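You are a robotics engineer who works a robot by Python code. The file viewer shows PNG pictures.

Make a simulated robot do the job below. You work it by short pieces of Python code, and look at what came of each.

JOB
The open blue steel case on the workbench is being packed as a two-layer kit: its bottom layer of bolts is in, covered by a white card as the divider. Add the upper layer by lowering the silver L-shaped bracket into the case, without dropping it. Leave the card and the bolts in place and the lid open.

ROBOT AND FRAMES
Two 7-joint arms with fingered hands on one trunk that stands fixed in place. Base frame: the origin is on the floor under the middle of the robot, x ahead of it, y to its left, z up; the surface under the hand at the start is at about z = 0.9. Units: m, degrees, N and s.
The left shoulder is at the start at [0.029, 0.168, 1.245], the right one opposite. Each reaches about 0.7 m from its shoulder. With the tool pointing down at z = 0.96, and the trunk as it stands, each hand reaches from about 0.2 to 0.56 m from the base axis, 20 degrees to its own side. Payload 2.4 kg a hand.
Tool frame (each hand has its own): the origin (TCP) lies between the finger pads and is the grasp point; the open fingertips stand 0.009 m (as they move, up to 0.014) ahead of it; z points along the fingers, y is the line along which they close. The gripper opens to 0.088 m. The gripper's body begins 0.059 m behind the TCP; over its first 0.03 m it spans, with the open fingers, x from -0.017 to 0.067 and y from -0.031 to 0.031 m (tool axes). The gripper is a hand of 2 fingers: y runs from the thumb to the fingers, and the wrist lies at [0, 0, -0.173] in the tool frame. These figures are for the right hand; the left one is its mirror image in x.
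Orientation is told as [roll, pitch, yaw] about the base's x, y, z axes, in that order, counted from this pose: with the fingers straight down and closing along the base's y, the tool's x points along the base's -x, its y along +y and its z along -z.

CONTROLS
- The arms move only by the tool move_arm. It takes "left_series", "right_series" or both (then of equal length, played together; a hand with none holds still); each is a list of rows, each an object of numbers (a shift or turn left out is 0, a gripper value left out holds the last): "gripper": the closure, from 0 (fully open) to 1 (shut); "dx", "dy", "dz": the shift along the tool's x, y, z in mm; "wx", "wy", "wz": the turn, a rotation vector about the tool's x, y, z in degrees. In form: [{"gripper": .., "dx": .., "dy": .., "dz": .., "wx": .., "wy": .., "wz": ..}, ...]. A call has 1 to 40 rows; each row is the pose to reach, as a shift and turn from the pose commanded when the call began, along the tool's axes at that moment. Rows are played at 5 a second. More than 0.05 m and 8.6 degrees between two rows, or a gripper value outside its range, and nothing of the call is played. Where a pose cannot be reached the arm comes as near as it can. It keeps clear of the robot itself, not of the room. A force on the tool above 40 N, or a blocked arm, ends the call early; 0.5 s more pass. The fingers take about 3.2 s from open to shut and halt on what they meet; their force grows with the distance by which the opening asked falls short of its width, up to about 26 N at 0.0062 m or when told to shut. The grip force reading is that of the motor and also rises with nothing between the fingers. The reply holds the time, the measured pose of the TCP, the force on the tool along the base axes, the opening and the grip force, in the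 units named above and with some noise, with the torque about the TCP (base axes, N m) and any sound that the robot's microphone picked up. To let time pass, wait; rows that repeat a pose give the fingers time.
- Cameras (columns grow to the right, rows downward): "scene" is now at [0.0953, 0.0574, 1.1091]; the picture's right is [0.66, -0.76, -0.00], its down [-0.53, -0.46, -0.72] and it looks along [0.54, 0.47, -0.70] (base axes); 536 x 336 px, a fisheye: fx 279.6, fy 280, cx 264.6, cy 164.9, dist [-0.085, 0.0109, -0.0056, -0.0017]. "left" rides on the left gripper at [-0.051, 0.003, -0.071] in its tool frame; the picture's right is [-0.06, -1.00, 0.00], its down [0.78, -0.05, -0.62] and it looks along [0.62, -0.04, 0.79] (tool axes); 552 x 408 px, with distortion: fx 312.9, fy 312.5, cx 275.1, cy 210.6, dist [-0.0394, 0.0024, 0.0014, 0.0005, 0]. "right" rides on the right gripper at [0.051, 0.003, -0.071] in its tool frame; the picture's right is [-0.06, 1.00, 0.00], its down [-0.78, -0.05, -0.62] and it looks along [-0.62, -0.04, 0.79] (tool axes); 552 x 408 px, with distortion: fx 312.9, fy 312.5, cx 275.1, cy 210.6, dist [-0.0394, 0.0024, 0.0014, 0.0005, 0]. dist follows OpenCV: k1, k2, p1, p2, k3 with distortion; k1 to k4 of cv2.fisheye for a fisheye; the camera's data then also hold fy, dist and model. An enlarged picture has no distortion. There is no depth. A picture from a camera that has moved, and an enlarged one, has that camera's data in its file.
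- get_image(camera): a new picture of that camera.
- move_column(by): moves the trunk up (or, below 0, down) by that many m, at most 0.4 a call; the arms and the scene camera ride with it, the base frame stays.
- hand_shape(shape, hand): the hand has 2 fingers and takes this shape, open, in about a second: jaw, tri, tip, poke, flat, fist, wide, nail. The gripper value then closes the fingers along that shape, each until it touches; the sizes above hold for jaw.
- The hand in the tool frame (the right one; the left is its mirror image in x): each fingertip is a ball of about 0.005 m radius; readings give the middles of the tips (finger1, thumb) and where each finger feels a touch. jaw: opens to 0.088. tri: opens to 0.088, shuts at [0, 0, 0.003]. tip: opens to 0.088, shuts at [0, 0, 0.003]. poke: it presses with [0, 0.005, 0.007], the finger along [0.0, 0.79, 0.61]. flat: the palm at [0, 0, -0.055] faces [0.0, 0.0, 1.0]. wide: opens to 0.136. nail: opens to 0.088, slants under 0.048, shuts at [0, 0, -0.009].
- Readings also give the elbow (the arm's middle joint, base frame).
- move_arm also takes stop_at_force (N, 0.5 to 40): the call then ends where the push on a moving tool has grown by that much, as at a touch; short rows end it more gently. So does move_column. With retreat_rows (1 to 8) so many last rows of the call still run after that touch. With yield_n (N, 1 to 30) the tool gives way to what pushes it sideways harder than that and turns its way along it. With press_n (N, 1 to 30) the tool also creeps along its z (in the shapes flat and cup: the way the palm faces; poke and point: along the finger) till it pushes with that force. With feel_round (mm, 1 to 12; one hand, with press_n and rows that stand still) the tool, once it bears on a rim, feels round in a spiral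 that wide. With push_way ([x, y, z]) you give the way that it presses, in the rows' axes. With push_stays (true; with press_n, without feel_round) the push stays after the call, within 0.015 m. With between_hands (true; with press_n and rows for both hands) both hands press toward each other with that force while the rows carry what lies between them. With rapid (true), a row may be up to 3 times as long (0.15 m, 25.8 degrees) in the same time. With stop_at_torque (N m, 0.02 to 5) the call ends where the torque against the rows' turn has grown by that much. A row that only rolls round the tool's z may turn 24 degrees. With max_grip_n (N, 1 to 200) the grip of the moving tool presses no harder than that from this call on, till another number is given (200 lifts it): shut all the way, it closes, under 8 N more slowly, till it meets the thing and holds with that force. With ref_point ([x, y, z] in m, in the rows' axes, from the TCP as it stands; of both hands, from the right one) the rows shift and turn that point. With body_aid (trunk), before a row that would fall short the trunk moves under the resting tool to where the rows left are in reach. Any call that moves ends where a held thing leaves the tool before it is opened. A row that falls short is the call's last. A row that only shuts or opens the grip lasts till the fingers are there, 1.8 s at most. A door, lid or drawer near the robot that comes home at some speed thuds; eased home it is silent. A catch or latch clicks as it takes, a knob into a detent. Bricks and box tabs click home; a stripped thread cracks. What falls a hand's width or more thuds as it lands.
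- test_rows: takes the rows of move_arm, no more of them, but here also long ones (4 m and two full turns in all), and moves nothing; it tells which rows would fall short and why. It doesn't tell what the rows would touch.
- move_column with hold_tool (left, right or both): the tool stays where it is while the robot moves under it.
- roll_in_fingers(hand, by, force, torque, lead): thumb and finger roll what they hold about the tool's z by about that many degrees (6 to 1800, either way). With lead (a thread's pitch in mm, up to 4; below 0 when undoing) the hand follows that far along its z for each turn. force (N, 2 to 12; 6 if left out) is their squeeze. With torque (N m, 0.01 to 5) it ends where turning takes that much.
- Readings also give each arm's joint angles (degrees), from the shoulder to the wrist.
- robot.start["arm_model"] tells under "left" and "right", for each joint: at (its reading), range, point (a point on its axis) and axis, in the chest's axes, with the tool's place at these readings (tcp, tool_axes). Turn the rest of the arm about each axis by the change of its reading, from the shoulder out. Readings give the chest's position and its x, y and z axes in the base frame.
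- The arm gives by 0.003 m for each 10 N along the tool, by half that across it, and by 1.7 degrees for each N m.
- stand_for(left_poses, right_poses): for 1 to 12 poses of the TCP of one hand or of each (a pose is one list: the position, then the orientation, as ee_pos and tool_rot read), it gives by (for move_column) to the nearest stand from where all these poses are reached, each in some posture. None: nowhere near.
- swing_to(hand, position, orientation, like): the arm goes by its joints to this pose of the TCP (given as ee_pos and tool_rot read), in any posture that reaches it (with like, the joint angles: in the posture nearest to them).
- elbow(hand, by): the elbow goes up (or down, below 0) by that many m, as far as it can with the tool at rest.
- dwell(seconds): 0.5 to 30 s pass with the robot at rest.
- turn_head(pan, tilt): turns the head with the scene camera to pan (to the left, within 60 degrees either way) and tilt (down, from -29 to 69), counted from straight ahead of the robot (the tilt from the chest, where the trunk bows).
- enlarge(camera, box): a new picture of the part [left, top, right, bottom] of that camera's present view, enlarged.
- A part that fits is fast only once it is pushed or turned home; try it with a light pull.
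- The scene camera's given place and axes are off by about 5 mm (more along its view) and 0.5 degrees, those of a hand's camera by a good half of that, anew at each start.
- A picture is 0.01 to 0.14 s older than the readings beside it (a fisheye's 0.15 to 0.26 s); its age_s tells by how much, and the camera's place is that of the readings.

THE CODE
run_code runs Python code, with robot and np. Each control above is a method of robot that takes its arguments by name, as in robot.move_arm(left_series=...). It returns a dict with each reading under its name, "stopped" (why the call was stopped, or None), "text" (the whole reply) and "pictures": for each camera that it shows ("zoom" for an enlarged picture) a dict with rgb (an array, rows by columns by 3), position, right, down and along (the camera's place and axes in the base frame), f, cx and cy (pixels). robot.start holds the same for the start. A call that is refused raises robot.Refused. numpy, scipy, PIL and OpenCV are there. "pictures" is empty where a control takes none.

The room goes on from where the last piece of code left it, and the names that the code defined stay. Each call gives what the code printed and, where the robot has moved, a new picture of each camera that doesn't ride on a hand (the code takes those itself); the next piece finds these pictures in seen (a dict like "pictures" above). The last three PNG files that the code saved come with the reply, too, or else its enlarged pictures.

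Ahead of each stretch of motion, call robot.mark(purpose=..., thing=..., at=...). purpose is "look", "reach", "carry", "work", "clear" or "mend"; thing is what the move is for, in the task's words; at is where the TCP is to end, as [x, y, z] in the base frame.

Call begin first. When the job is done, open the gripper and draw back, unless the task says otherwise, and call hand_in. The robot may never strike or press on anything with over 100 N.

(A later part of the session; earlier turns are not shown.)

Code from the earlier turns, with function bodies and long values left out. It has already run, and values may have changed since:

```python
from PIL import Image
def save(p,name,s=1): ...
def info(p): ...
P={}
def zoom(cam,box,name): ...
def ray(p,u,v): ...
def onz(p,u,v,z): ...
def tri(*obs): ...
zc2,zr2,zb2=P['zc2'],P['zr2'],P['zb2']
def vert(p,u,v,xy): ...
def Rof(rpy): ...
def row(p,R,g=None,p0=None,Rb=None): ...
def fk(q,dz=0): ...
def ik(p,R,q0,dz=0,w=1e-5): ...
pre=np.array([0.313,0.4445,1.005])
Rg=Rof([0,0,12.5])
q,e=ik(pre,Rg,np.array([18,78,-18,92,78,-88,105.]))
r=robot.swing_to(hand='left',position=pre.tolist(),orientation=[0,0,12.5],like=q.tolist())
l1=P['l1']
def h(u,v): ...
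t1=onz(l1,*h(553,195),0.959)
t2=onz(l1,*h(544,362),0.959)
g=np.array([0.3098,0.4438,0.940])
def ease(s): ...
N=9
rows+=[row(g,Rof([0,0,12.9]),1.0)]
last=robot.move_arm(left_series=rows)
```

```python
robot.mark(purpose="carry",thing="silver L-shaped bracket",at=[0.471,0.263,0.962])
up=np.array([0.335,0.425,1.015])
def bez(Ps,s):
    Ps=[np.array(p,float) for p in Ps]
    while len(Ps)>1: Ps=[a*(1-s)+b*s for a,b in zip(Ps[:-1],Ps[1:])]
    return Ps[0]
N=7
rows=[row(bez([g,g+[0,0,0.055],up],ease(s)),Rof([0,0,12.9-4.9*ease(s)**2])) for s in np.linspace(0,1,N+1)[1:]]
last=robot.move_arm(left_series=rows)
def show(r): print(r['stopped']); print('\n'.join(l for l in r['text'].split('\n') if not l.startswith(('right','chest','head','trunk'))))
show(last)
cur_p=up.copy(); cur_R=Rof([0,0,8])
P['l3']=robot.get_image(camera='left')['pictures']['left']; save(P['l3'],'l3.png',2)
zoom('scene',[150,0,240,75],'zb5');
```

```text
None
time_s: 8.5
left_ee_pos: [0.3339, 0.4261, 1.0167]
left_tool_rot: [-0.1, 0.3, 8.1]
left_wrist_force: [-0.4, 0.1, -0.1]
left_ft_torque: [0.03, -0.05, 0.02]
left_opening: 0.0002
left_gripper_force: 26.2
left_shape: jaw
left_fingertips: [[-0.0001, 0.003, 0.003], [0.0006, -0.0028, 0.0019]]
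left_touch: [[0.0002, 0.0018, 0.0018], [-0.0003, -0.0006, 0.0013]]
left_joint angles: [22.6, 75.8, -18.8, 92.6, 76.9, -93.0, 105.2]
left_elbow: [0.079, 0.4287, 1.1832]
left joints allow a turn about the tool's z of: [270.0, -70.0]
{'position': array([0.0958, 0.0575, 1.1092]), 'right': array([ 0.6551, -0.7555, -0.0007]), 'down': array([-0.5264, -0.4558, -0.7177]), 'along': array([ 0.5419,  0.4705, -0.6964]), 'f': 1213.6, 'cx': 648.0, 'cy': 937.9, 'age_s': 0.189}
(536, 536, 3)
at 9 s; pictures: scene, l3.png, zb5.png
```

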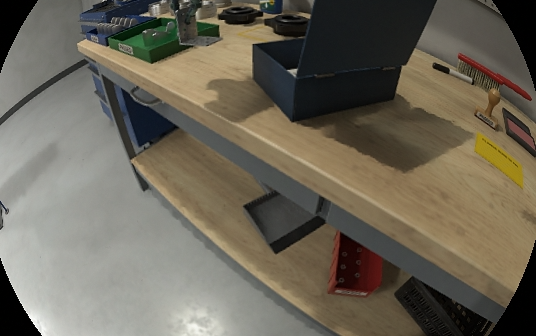

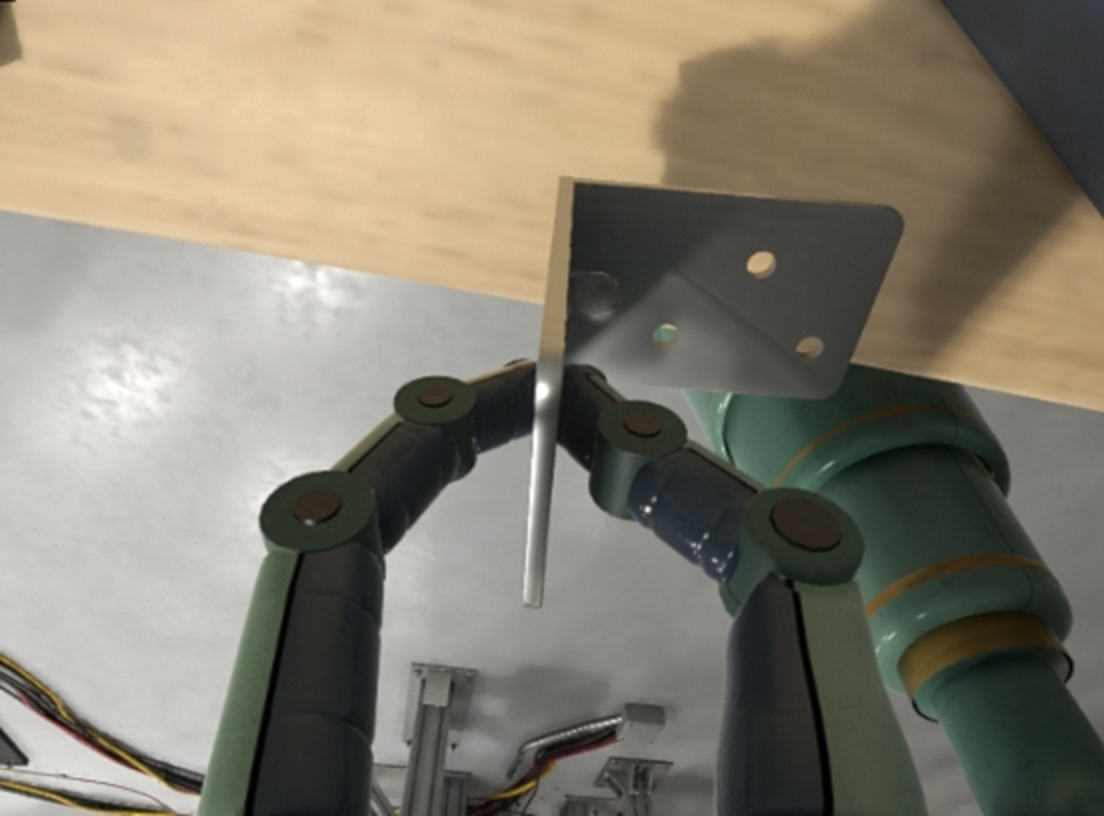

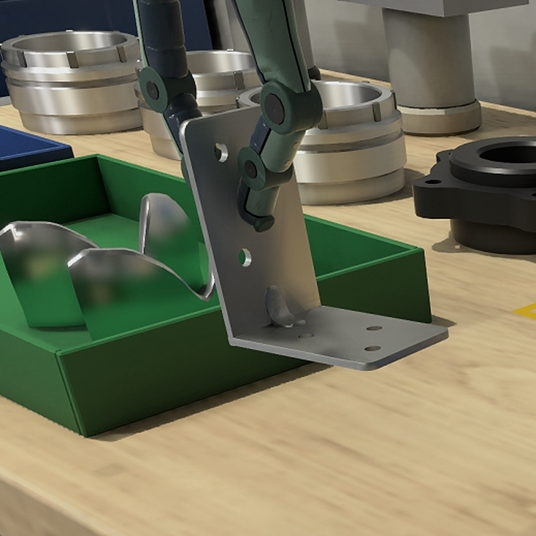

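```python
l3,zb5=P['l3'],P['zb5']
for a,b in [((761,264),(375,328)),((809,347),(373,348)),((665,335),(306,336)),((574,183),(320,305))]:
    print(tri((l3,*h(*a)),(zb5,*b)))
hov=np.array([0.471,0.263,1.025])
N=14
rows=[row(bez([up,[0.365,0.40,1.055],[0.46,0.275,1.06],hov],ease(s)),Rof([0,0,8-33*ease(s)])) for s in np.linspace(0,1,N+1)[1:]]
print(robot.test_rows(left_series=rows+[row([0.471,0.263,0.955],Rof([0,0,-25]))])['text'])
```

```text
(array([0.3458, 0.3892, 0.9815]), [0.0011, 0.0011])
(array([0.332 , 0.3734, 0.9824]), [0.0011, 0.0011])
(array([0.3282, 0.4014, 0.9811]), [0.0012, 0.0012])
(array([0.3523, 0.4251, 0.9799]), [0.0009, 0.0009])
every row is in reach
left fingertips at the last pose, as now bent (base frame): [[0.473, 0.266, 0.952], [0.47, 0.26, 0.953]]
at 9 s; pictures: scene
```

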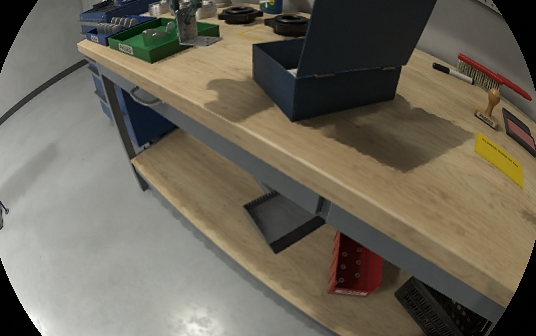

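```python
rows=[row(bez([up,[0.365,0.40,1.055],[0.46,0.275,1.06],hov],ease(s)),Rof([2.5*ease(s),0,8-33*ease(s)])) for s in np.linspace(0,1,N+1)[1:]]
robot.mark(purpose="carry",thing="silver L-shaped bracket",at=[0.471,0.263,0.962])
last=robot.move_arm(left_series=rows); show(last)
cur_p=hov.copy(); cur_R=Rof([2.5,0,-25])
P['l4']=robot.get_image(camera='left')['pictures']['left']; save(P['l4'],'l4.png',2)
zoom('scene',[240,0,445,135],'zc4');zoom('right',[340,0,552,230],'zr4');
```

```text
None
time_s: 11.8
left_ee_pos: [0.4709, 0.2621, 1.0244]
left_tool_rot: [2.2, 0.1, -24.9]
left_wrist_force: [-0.2, -0.1, -0.8]
left_ft_torque: [0.03, 0.02, 0.02]
left_opening: 0.0002
left_gripper_force: 26.0
left_shape: jaw
left_fingertips: [[-0.0001, 0.003, 0.003], [0.0006, -0.0028, 0.0019]]
left_touch: [[-0.0002, 0.0021, 0.0022], [-0.0004, -0.0006, 0.003]]
left_joint angles: [63.4, 41.3, -50.0, 75.4, 61.3, -102.6, 88.2]
left_elbow: [0.2275, 0.3301, 1.1569]
left joints allow a turn about the tool's z of: [260.0, -90.0]
{'position': array([0.0966, 0.0567, 1.1097]), 'right': array([ 0.6551, -0.7555, -0.0017]), 'down': array([-0.527 , -0.4553, -0.7176]), 'along': array([ 0.5414,  0.471 , -0.6964]), 'f': 479.8, 'cx': 49.8, 'cy': 515.5, 'age_s': 0.183}
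(536, 536, 3)
{'position': array([0.3049, 0.0313, 1.3441]), 'right': array([ 0.062 ,  0.998 , -0.0018]), 'down': array([ 0.7842, -0.0476,  0.6186]), 'along': array([ 0.6174, -0.0396, -0.7857]), 'f': 530.2, 'cx': 44.7, 'cy': 377.4, 'age_s': 0.114}
(411, 552, 3)
at 12 s; pictures: scene, l4.png, zc4.png, zr4.png
```

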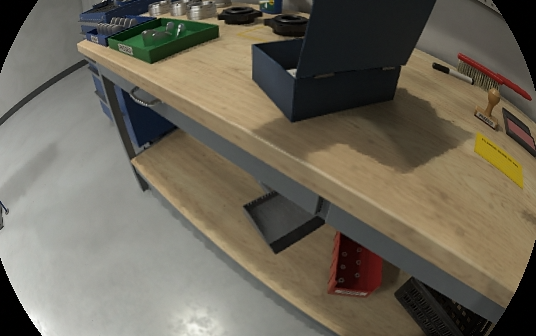

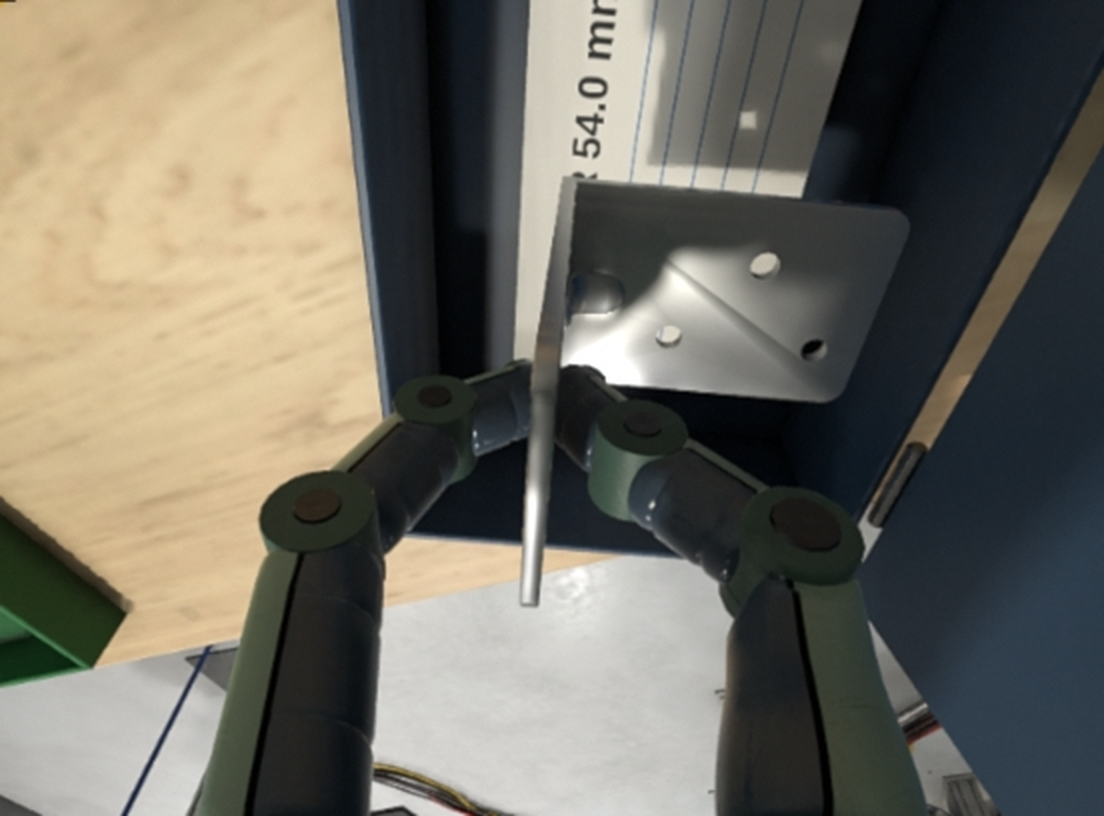

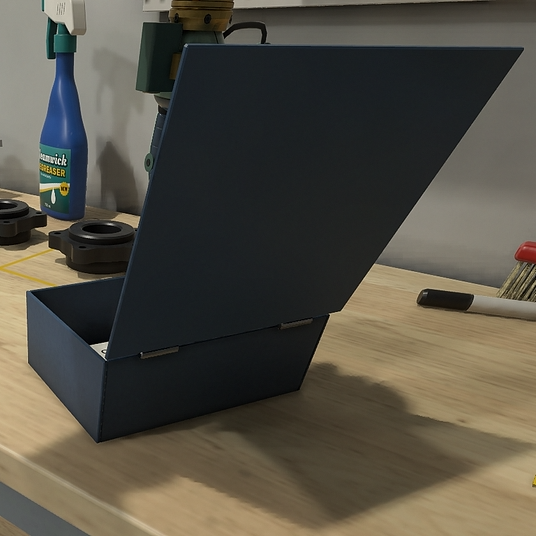

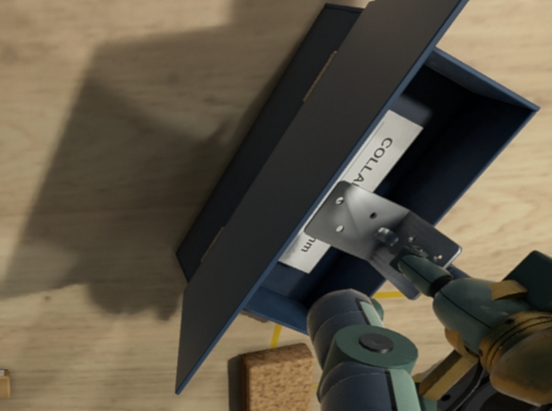

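```python
l4=P['l4']; zr4=P['zr4']
print('0',tri((l4,*h(593,88)),(zr2,218,278)),'5',tri((l4,*h(587,148)),(zr2,238,252)))
ex=np.array([np.cos(np.radians(-25)),np.sin(np.radians(-25)),0]); ey=np.array([-ex[1],ex[0],0])
tcp=np.array(last['left_ee_pos'])
def loc(p): p=np.array(p); return np.array([(p-tcp)@ex,(p-tcp)@ey,p[2]])
for z in (0.916,0.921):
    print([loc(onz(l4,*h(*x),z)) for x in [(530,4),(515,350),(860,4),(803,195)]])
print('rim',[loc(onz(l4,*h(*x),0.965)) for x in [(345,4),(388,400),(1085,60),(915,430),(540,545)]])
print('card from right',loc(onz(zr4,423,127,0.921)),loc(onz(zr4,308,272,0.921)))
for a,b in [((764,265),(340,229)),((814,349),(340,201)),((668,336),(374,215))]:
    x=tri((l4,*h(*a)),(zr4,*b)); print(loc(x[0]),x[1])
im=l4['rgb'].astype(float)/255; Image.fromarray((im**0.45*255).astype('uint8')).resize((1104,816),Image.LANCZOS).save('l4g.png')
```

```text
0 (array([0.49  , 0.2485, 0.927 ]), [0.0014, 0.0014]) 5 (array([0.4772, 0.2546, 0.9273]), [0.0013, 0.0013])
[array([0.0375, 0.0133, 0.916 ]), array([-0.062,  0.014,  0.916]), array([ 0.0436, -0.0661,  0.916 ]), array([-0.003 , -0.0661,  0.916 ])]
[array([0.0379, 0.013 , 0.921 ]), array([-0.0589,  0.0137,  0.921 ]), array([ 0.0438, -0.0642,  0.921 ]), array([-0.0015, -0.0642,  0.921 ])]
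rim [array([0.0392, 0.0435, 0.965 ]), array([-0.0498,  0.0439,  0.965 ]), array([ 0.0409, -0.0918,  0.965 ]), array([-0.0466, -0.0961,  0.965 ]), array([-0.1031,  0.0007,  0.965 ])]
card from right [-0.0646  0.0159  0.921 ] [0.0631 0.0137 0.921 ]
[ 0.0079 -0.0351  0.9915] [0.0012, 0.0012]
[-0.008  -0.0489  0.9921] [0.0012, 0.0012]
[-0.0082 -0.0207  0.9917] [0.0008, 0.0008]
at 12 s; pictures: l4g.png
```

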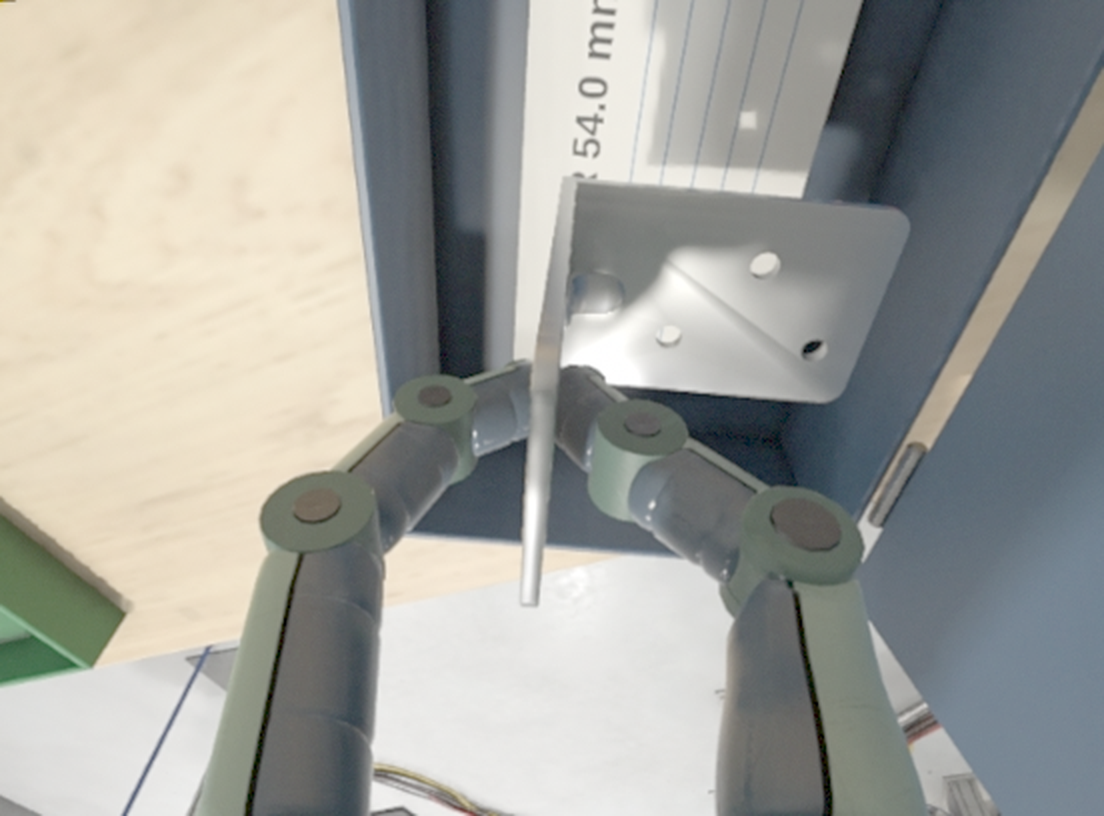

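```python
zs=list(np.linspace(1.020,0.975,10))+[0.972,0.970]+list(0.970-0.0012*np.arange(1,17))
rows=[row([hov[0],hov[1],z],cur_R) for z in zs]
robot.mark(purpose="carry",thing="silver L-shaped bracket",at=[0.471,0.263,0.962])
last=robot.move_arm(left_series=rows,stop_at_force=2.5); show(last)
P['l5']=robot.get_image(camera='left')['pictures']['left']; save(P['l5'],'l5.png',2)
zoom('right',[395,30,515,170],'zr5');
```

```text
stopped in row 23 (left hand): the force on the tool changed by as much as was asked; the commanded pose now lies on the row's line, as far along as the tool got
time_s: 16.9
left_ee_pos: [0.4705, 0.2628, 0.9602]
left_tool_rot: [2.2, 0.0, -24.8]
left_wrist_force: [-0.1, 1.1, 0.7]
left_ft_torque: [0.01, -0.01, 0.0]
left_opening: 0.0003
left_gripper_force: 26.3
left_shape: jaw
left_fingertips: [[-0.0001, 0.003, 0.003], [0.0006, -0.0028, 0.0019]]
left_touch: [[-0.0005, 0.0024, 0.0018], [0.0004, -0.0015, 0.0022]]
left_joint angles: [57.2, 39.1, -51.3, 70.3, 57.7, -93.7, 86.0]
left_elbow: [0.2226, 0.3207, 1.1314]
left joints allow a turn about the tool's z of: [260.0, -140.0]
stopped in row 23 (left hand): the force on the tool changed by as much as was asked; the commanded pose now lies on the row's line, as far along as the tool got
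{'position': array([0.3049, 0.0314, 1.344 ]), 'right': array([ 0.062 ,  0.998 , -0.0019]), 'down': array([ 0.7843, -0.0475,  0.6185]), 'along': array([ 0.6172, -0.0397, -0.7858]), 'f': 872.0, 'cx': -239.4, 'cy': 524.9, 'age_s': 0.111}
(411, 552, 3)
at 17 s; pictures: scene, l5.png, zr5.png
```

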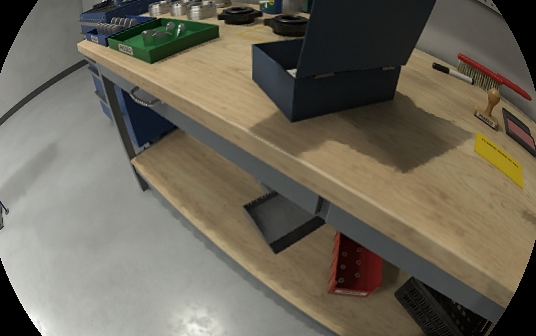

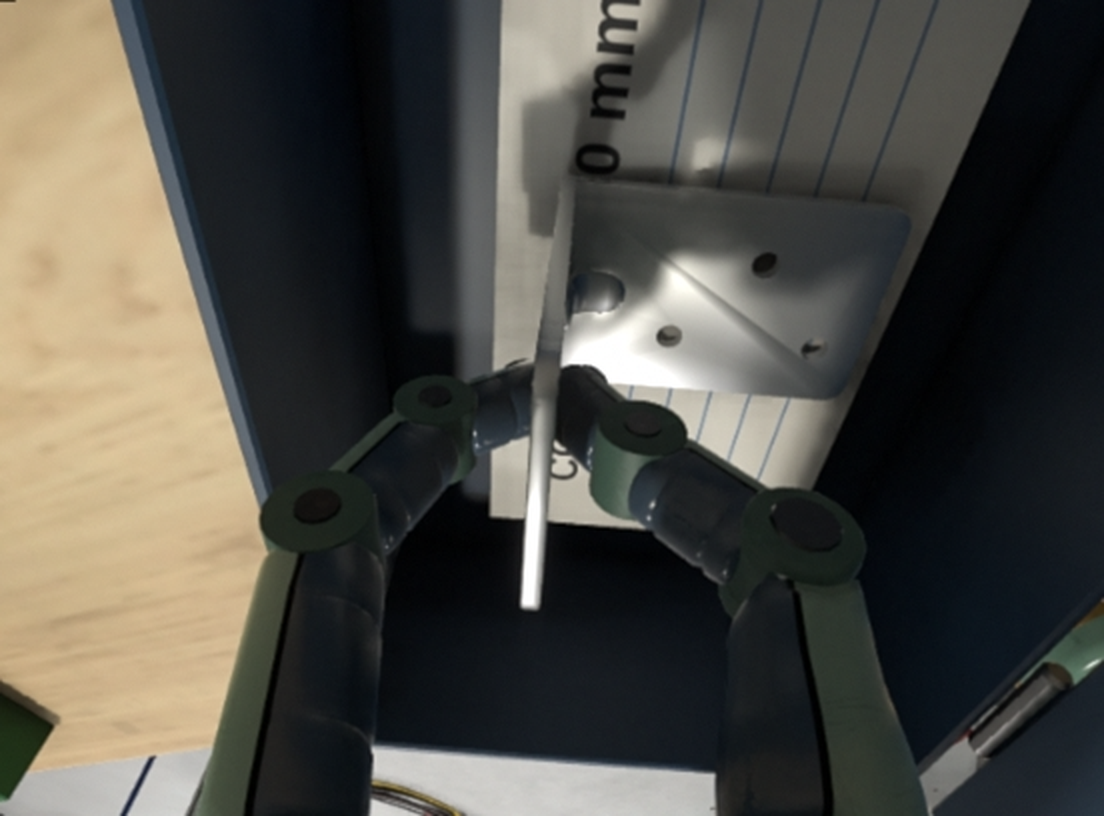

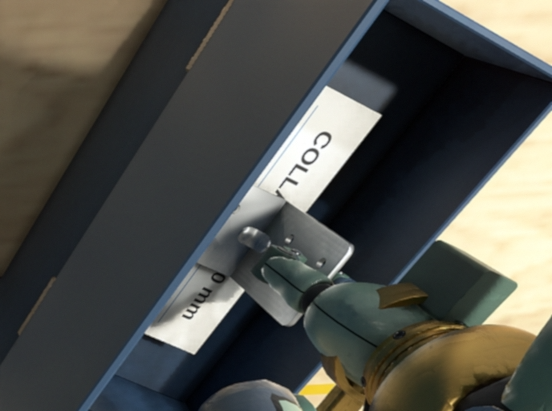

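```python
cur_p=np.array([hov[0],hov[1],0.9602])
top=np.array([hov[0],hov[1],1.04])
rows=[row(cur_p,cur_R,gv) for gv in (0.93,0.86,0.79,0.72)]
rows+=[row(cur_p+(top-cur_p)*ease(s),cur_R,0.72-0.35*s) for s in np.linspace(0,1,8)[1:]]
robot.mark(purpose="clear",thing="silver L-shaped bracket",at=top.tolist())
last=robot.move_arm(left_series=rows); show(last)
cur_p=top.copy()
P['l6']=robot.get_image(camera='left')['pictures']['left']; save(P['l6'],'l6.png',2)
zoom('right',[395,30,515,170],'zr6');
```

```text
None
time_s: 20.5
left_ee_pos: [0.4708, 0.2625, 1.038]
left_tool_rot: [2.2, 0.0, -24.8]
left_wrist_force: [0.2, -0.2, 0.0]
left_ft_torque: [0.0, 0.01, -0.01]
left_opening: 0.0543
left_gripper_force: 0.1
left_shape: jaw
left_fingertips: [[0.0004, 0.0326, 0.0037], [-0.0006, -0.0329, 0.0028]]
left_joint angles: [64.2, 40.9, -48.0, 75.8, 60.9, -105.3, 87.9]
left_elbow: [0.2299, 0.3289, 1.1609]
left joints allow a turn about the tool's z of: [260.0, -90.0]
{'position': array([0.3049, 0.0313, 1.3441]), 'right': array([ 0.0621,  0.998 , -0.0018]), 'down': array([ 0.7842, -0.0477,  0.6186]), 'along': array([ 0.6173, -0.0397, -0.7857]), 'f': 872.0, 'cx': -239.4, 'cy': 524.9, 'age_s': 0.089}
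(411, 552, 3)
at 21 s; pictures: scene, l6.png, zr6.png
```

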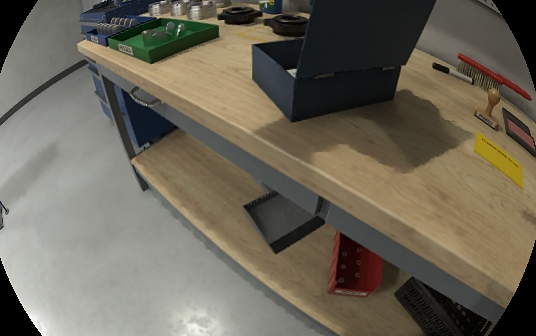

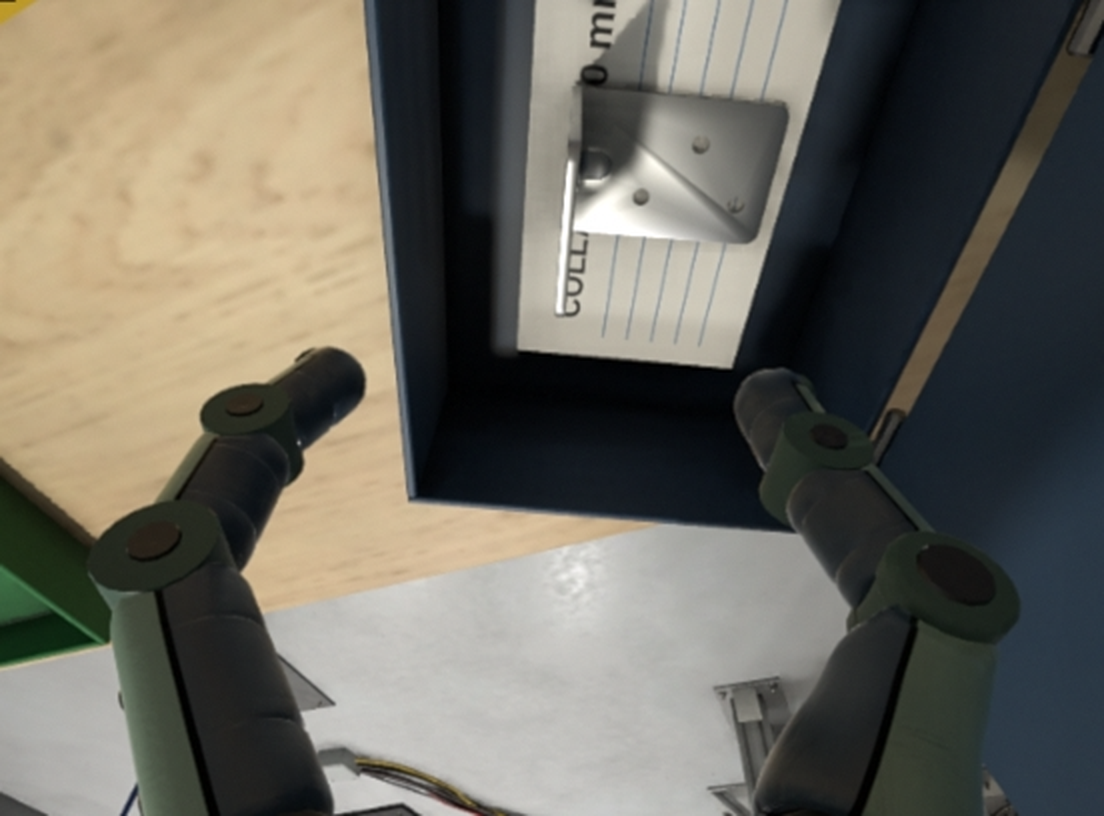

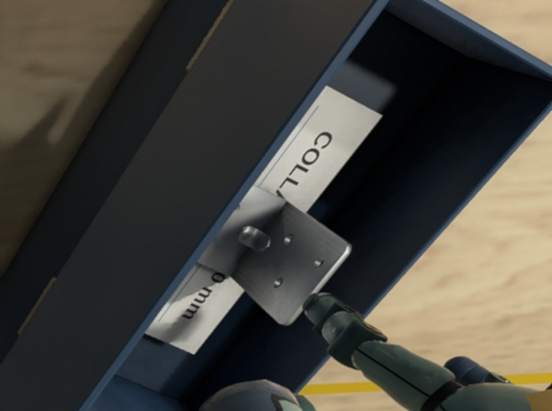

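```python
end=np.array([0.36,0.40,1.10])
rows=[row(top+(end-top)*ease(s),Rof([2.5*(1-ease(s)),0,-25+15*ease(s)]),max(0,0.37*(1-1.4*s))) for s in np.linspace(0,1,10)[1:]]
t=robot.test_rows(left_series=rows)['text']; print(t)
if t.startswith('every'):
    robot.mark(purpose="clear",thing="blue steel case",at=end.tolist())
    last=robot.move_arm(left_series=rows); show(last)
zoom('right',[395,30,515,170],'zr7');zoom('scene',[240,0,445,135],'zc7');
```

```text
every row is in reach
left fingertips at the last pose, as now bent (base frame): [[0.366, 0.432, 1.095], [0.354, 0.367, 1.096]]
None
time_s: 22.8
left_ee_pos: [0.3598, 0.3992, 1.0993]
left_tool_rot: [-0.1, 0.2, -9.8]
left_wrist_force: [0.0, -0.6, -0.7]
left_ft_torque: [0.02, 0.01, 0.05]
left_opening: 0.0879
left_gripper_force: 0.2
left_shape: jaw
left_fingertips: [[-0.0001, 0.0504, 0.0041], [0.0005, -0.0504, 0.0031]]
left_joint angles: [58.0, 74.6, -41.8, 91.9, 81.6, -105.2, 92.7]
left_elbow: [0.114, 0.4236, 1.215]
left joints allow a turn about the tool's z of: [260.0, -80.0]
{'position': array([0.3051, 0.0313, 1.344 ]), 'right': array([ 0.0622,  0.998 , -0.0017]), 'down': array([ 0.7843, -0.0477,  0.6184]), 'along': array([ 0.6172, -0.0397, -0.7858]), 'f': 872.0, 'cx': -239.4, 'cy': 524.9, 'age_s': 0.083}
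(411, 552, 3)
{'position': array([0.0958, 0.0574, 1.1103]), 'right': array([ 0.6551, -0.7555, -0.0008]), 'down': array([-0.5265, -0.4558, -0.7177]), 'along': array([ 0.5419,  0.4706, -0.6964]), 'f': 479.8, 'cx': 49.8, 'cy': 515.5, 'age_s': 0.185}
(536, 536, 3)
at 23 s; pictures: scene, zr7.png, zc7.png
```

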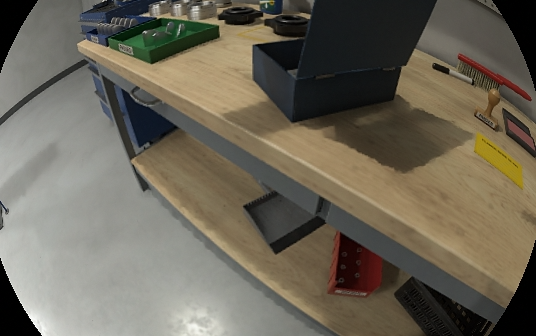

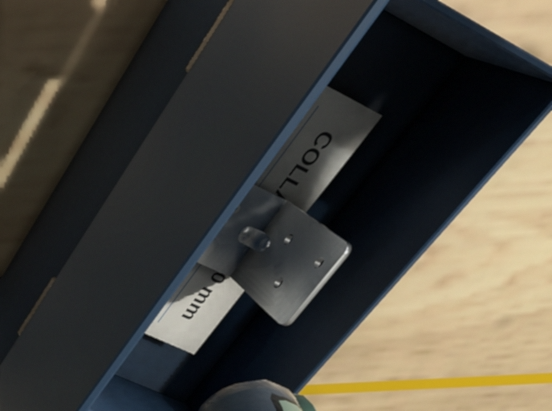

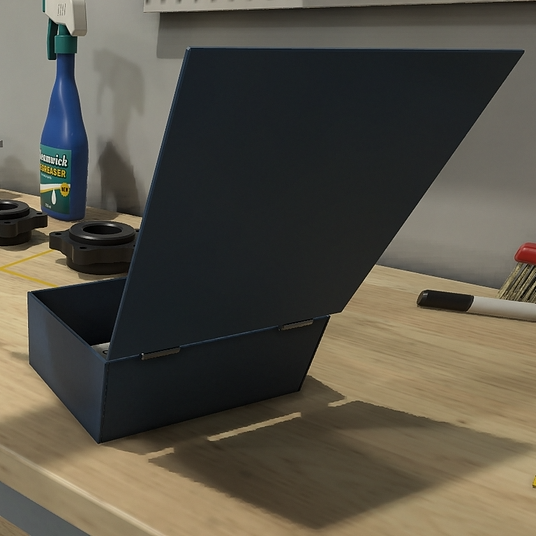

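Request:
hand_in()

```text
Handed in.
```

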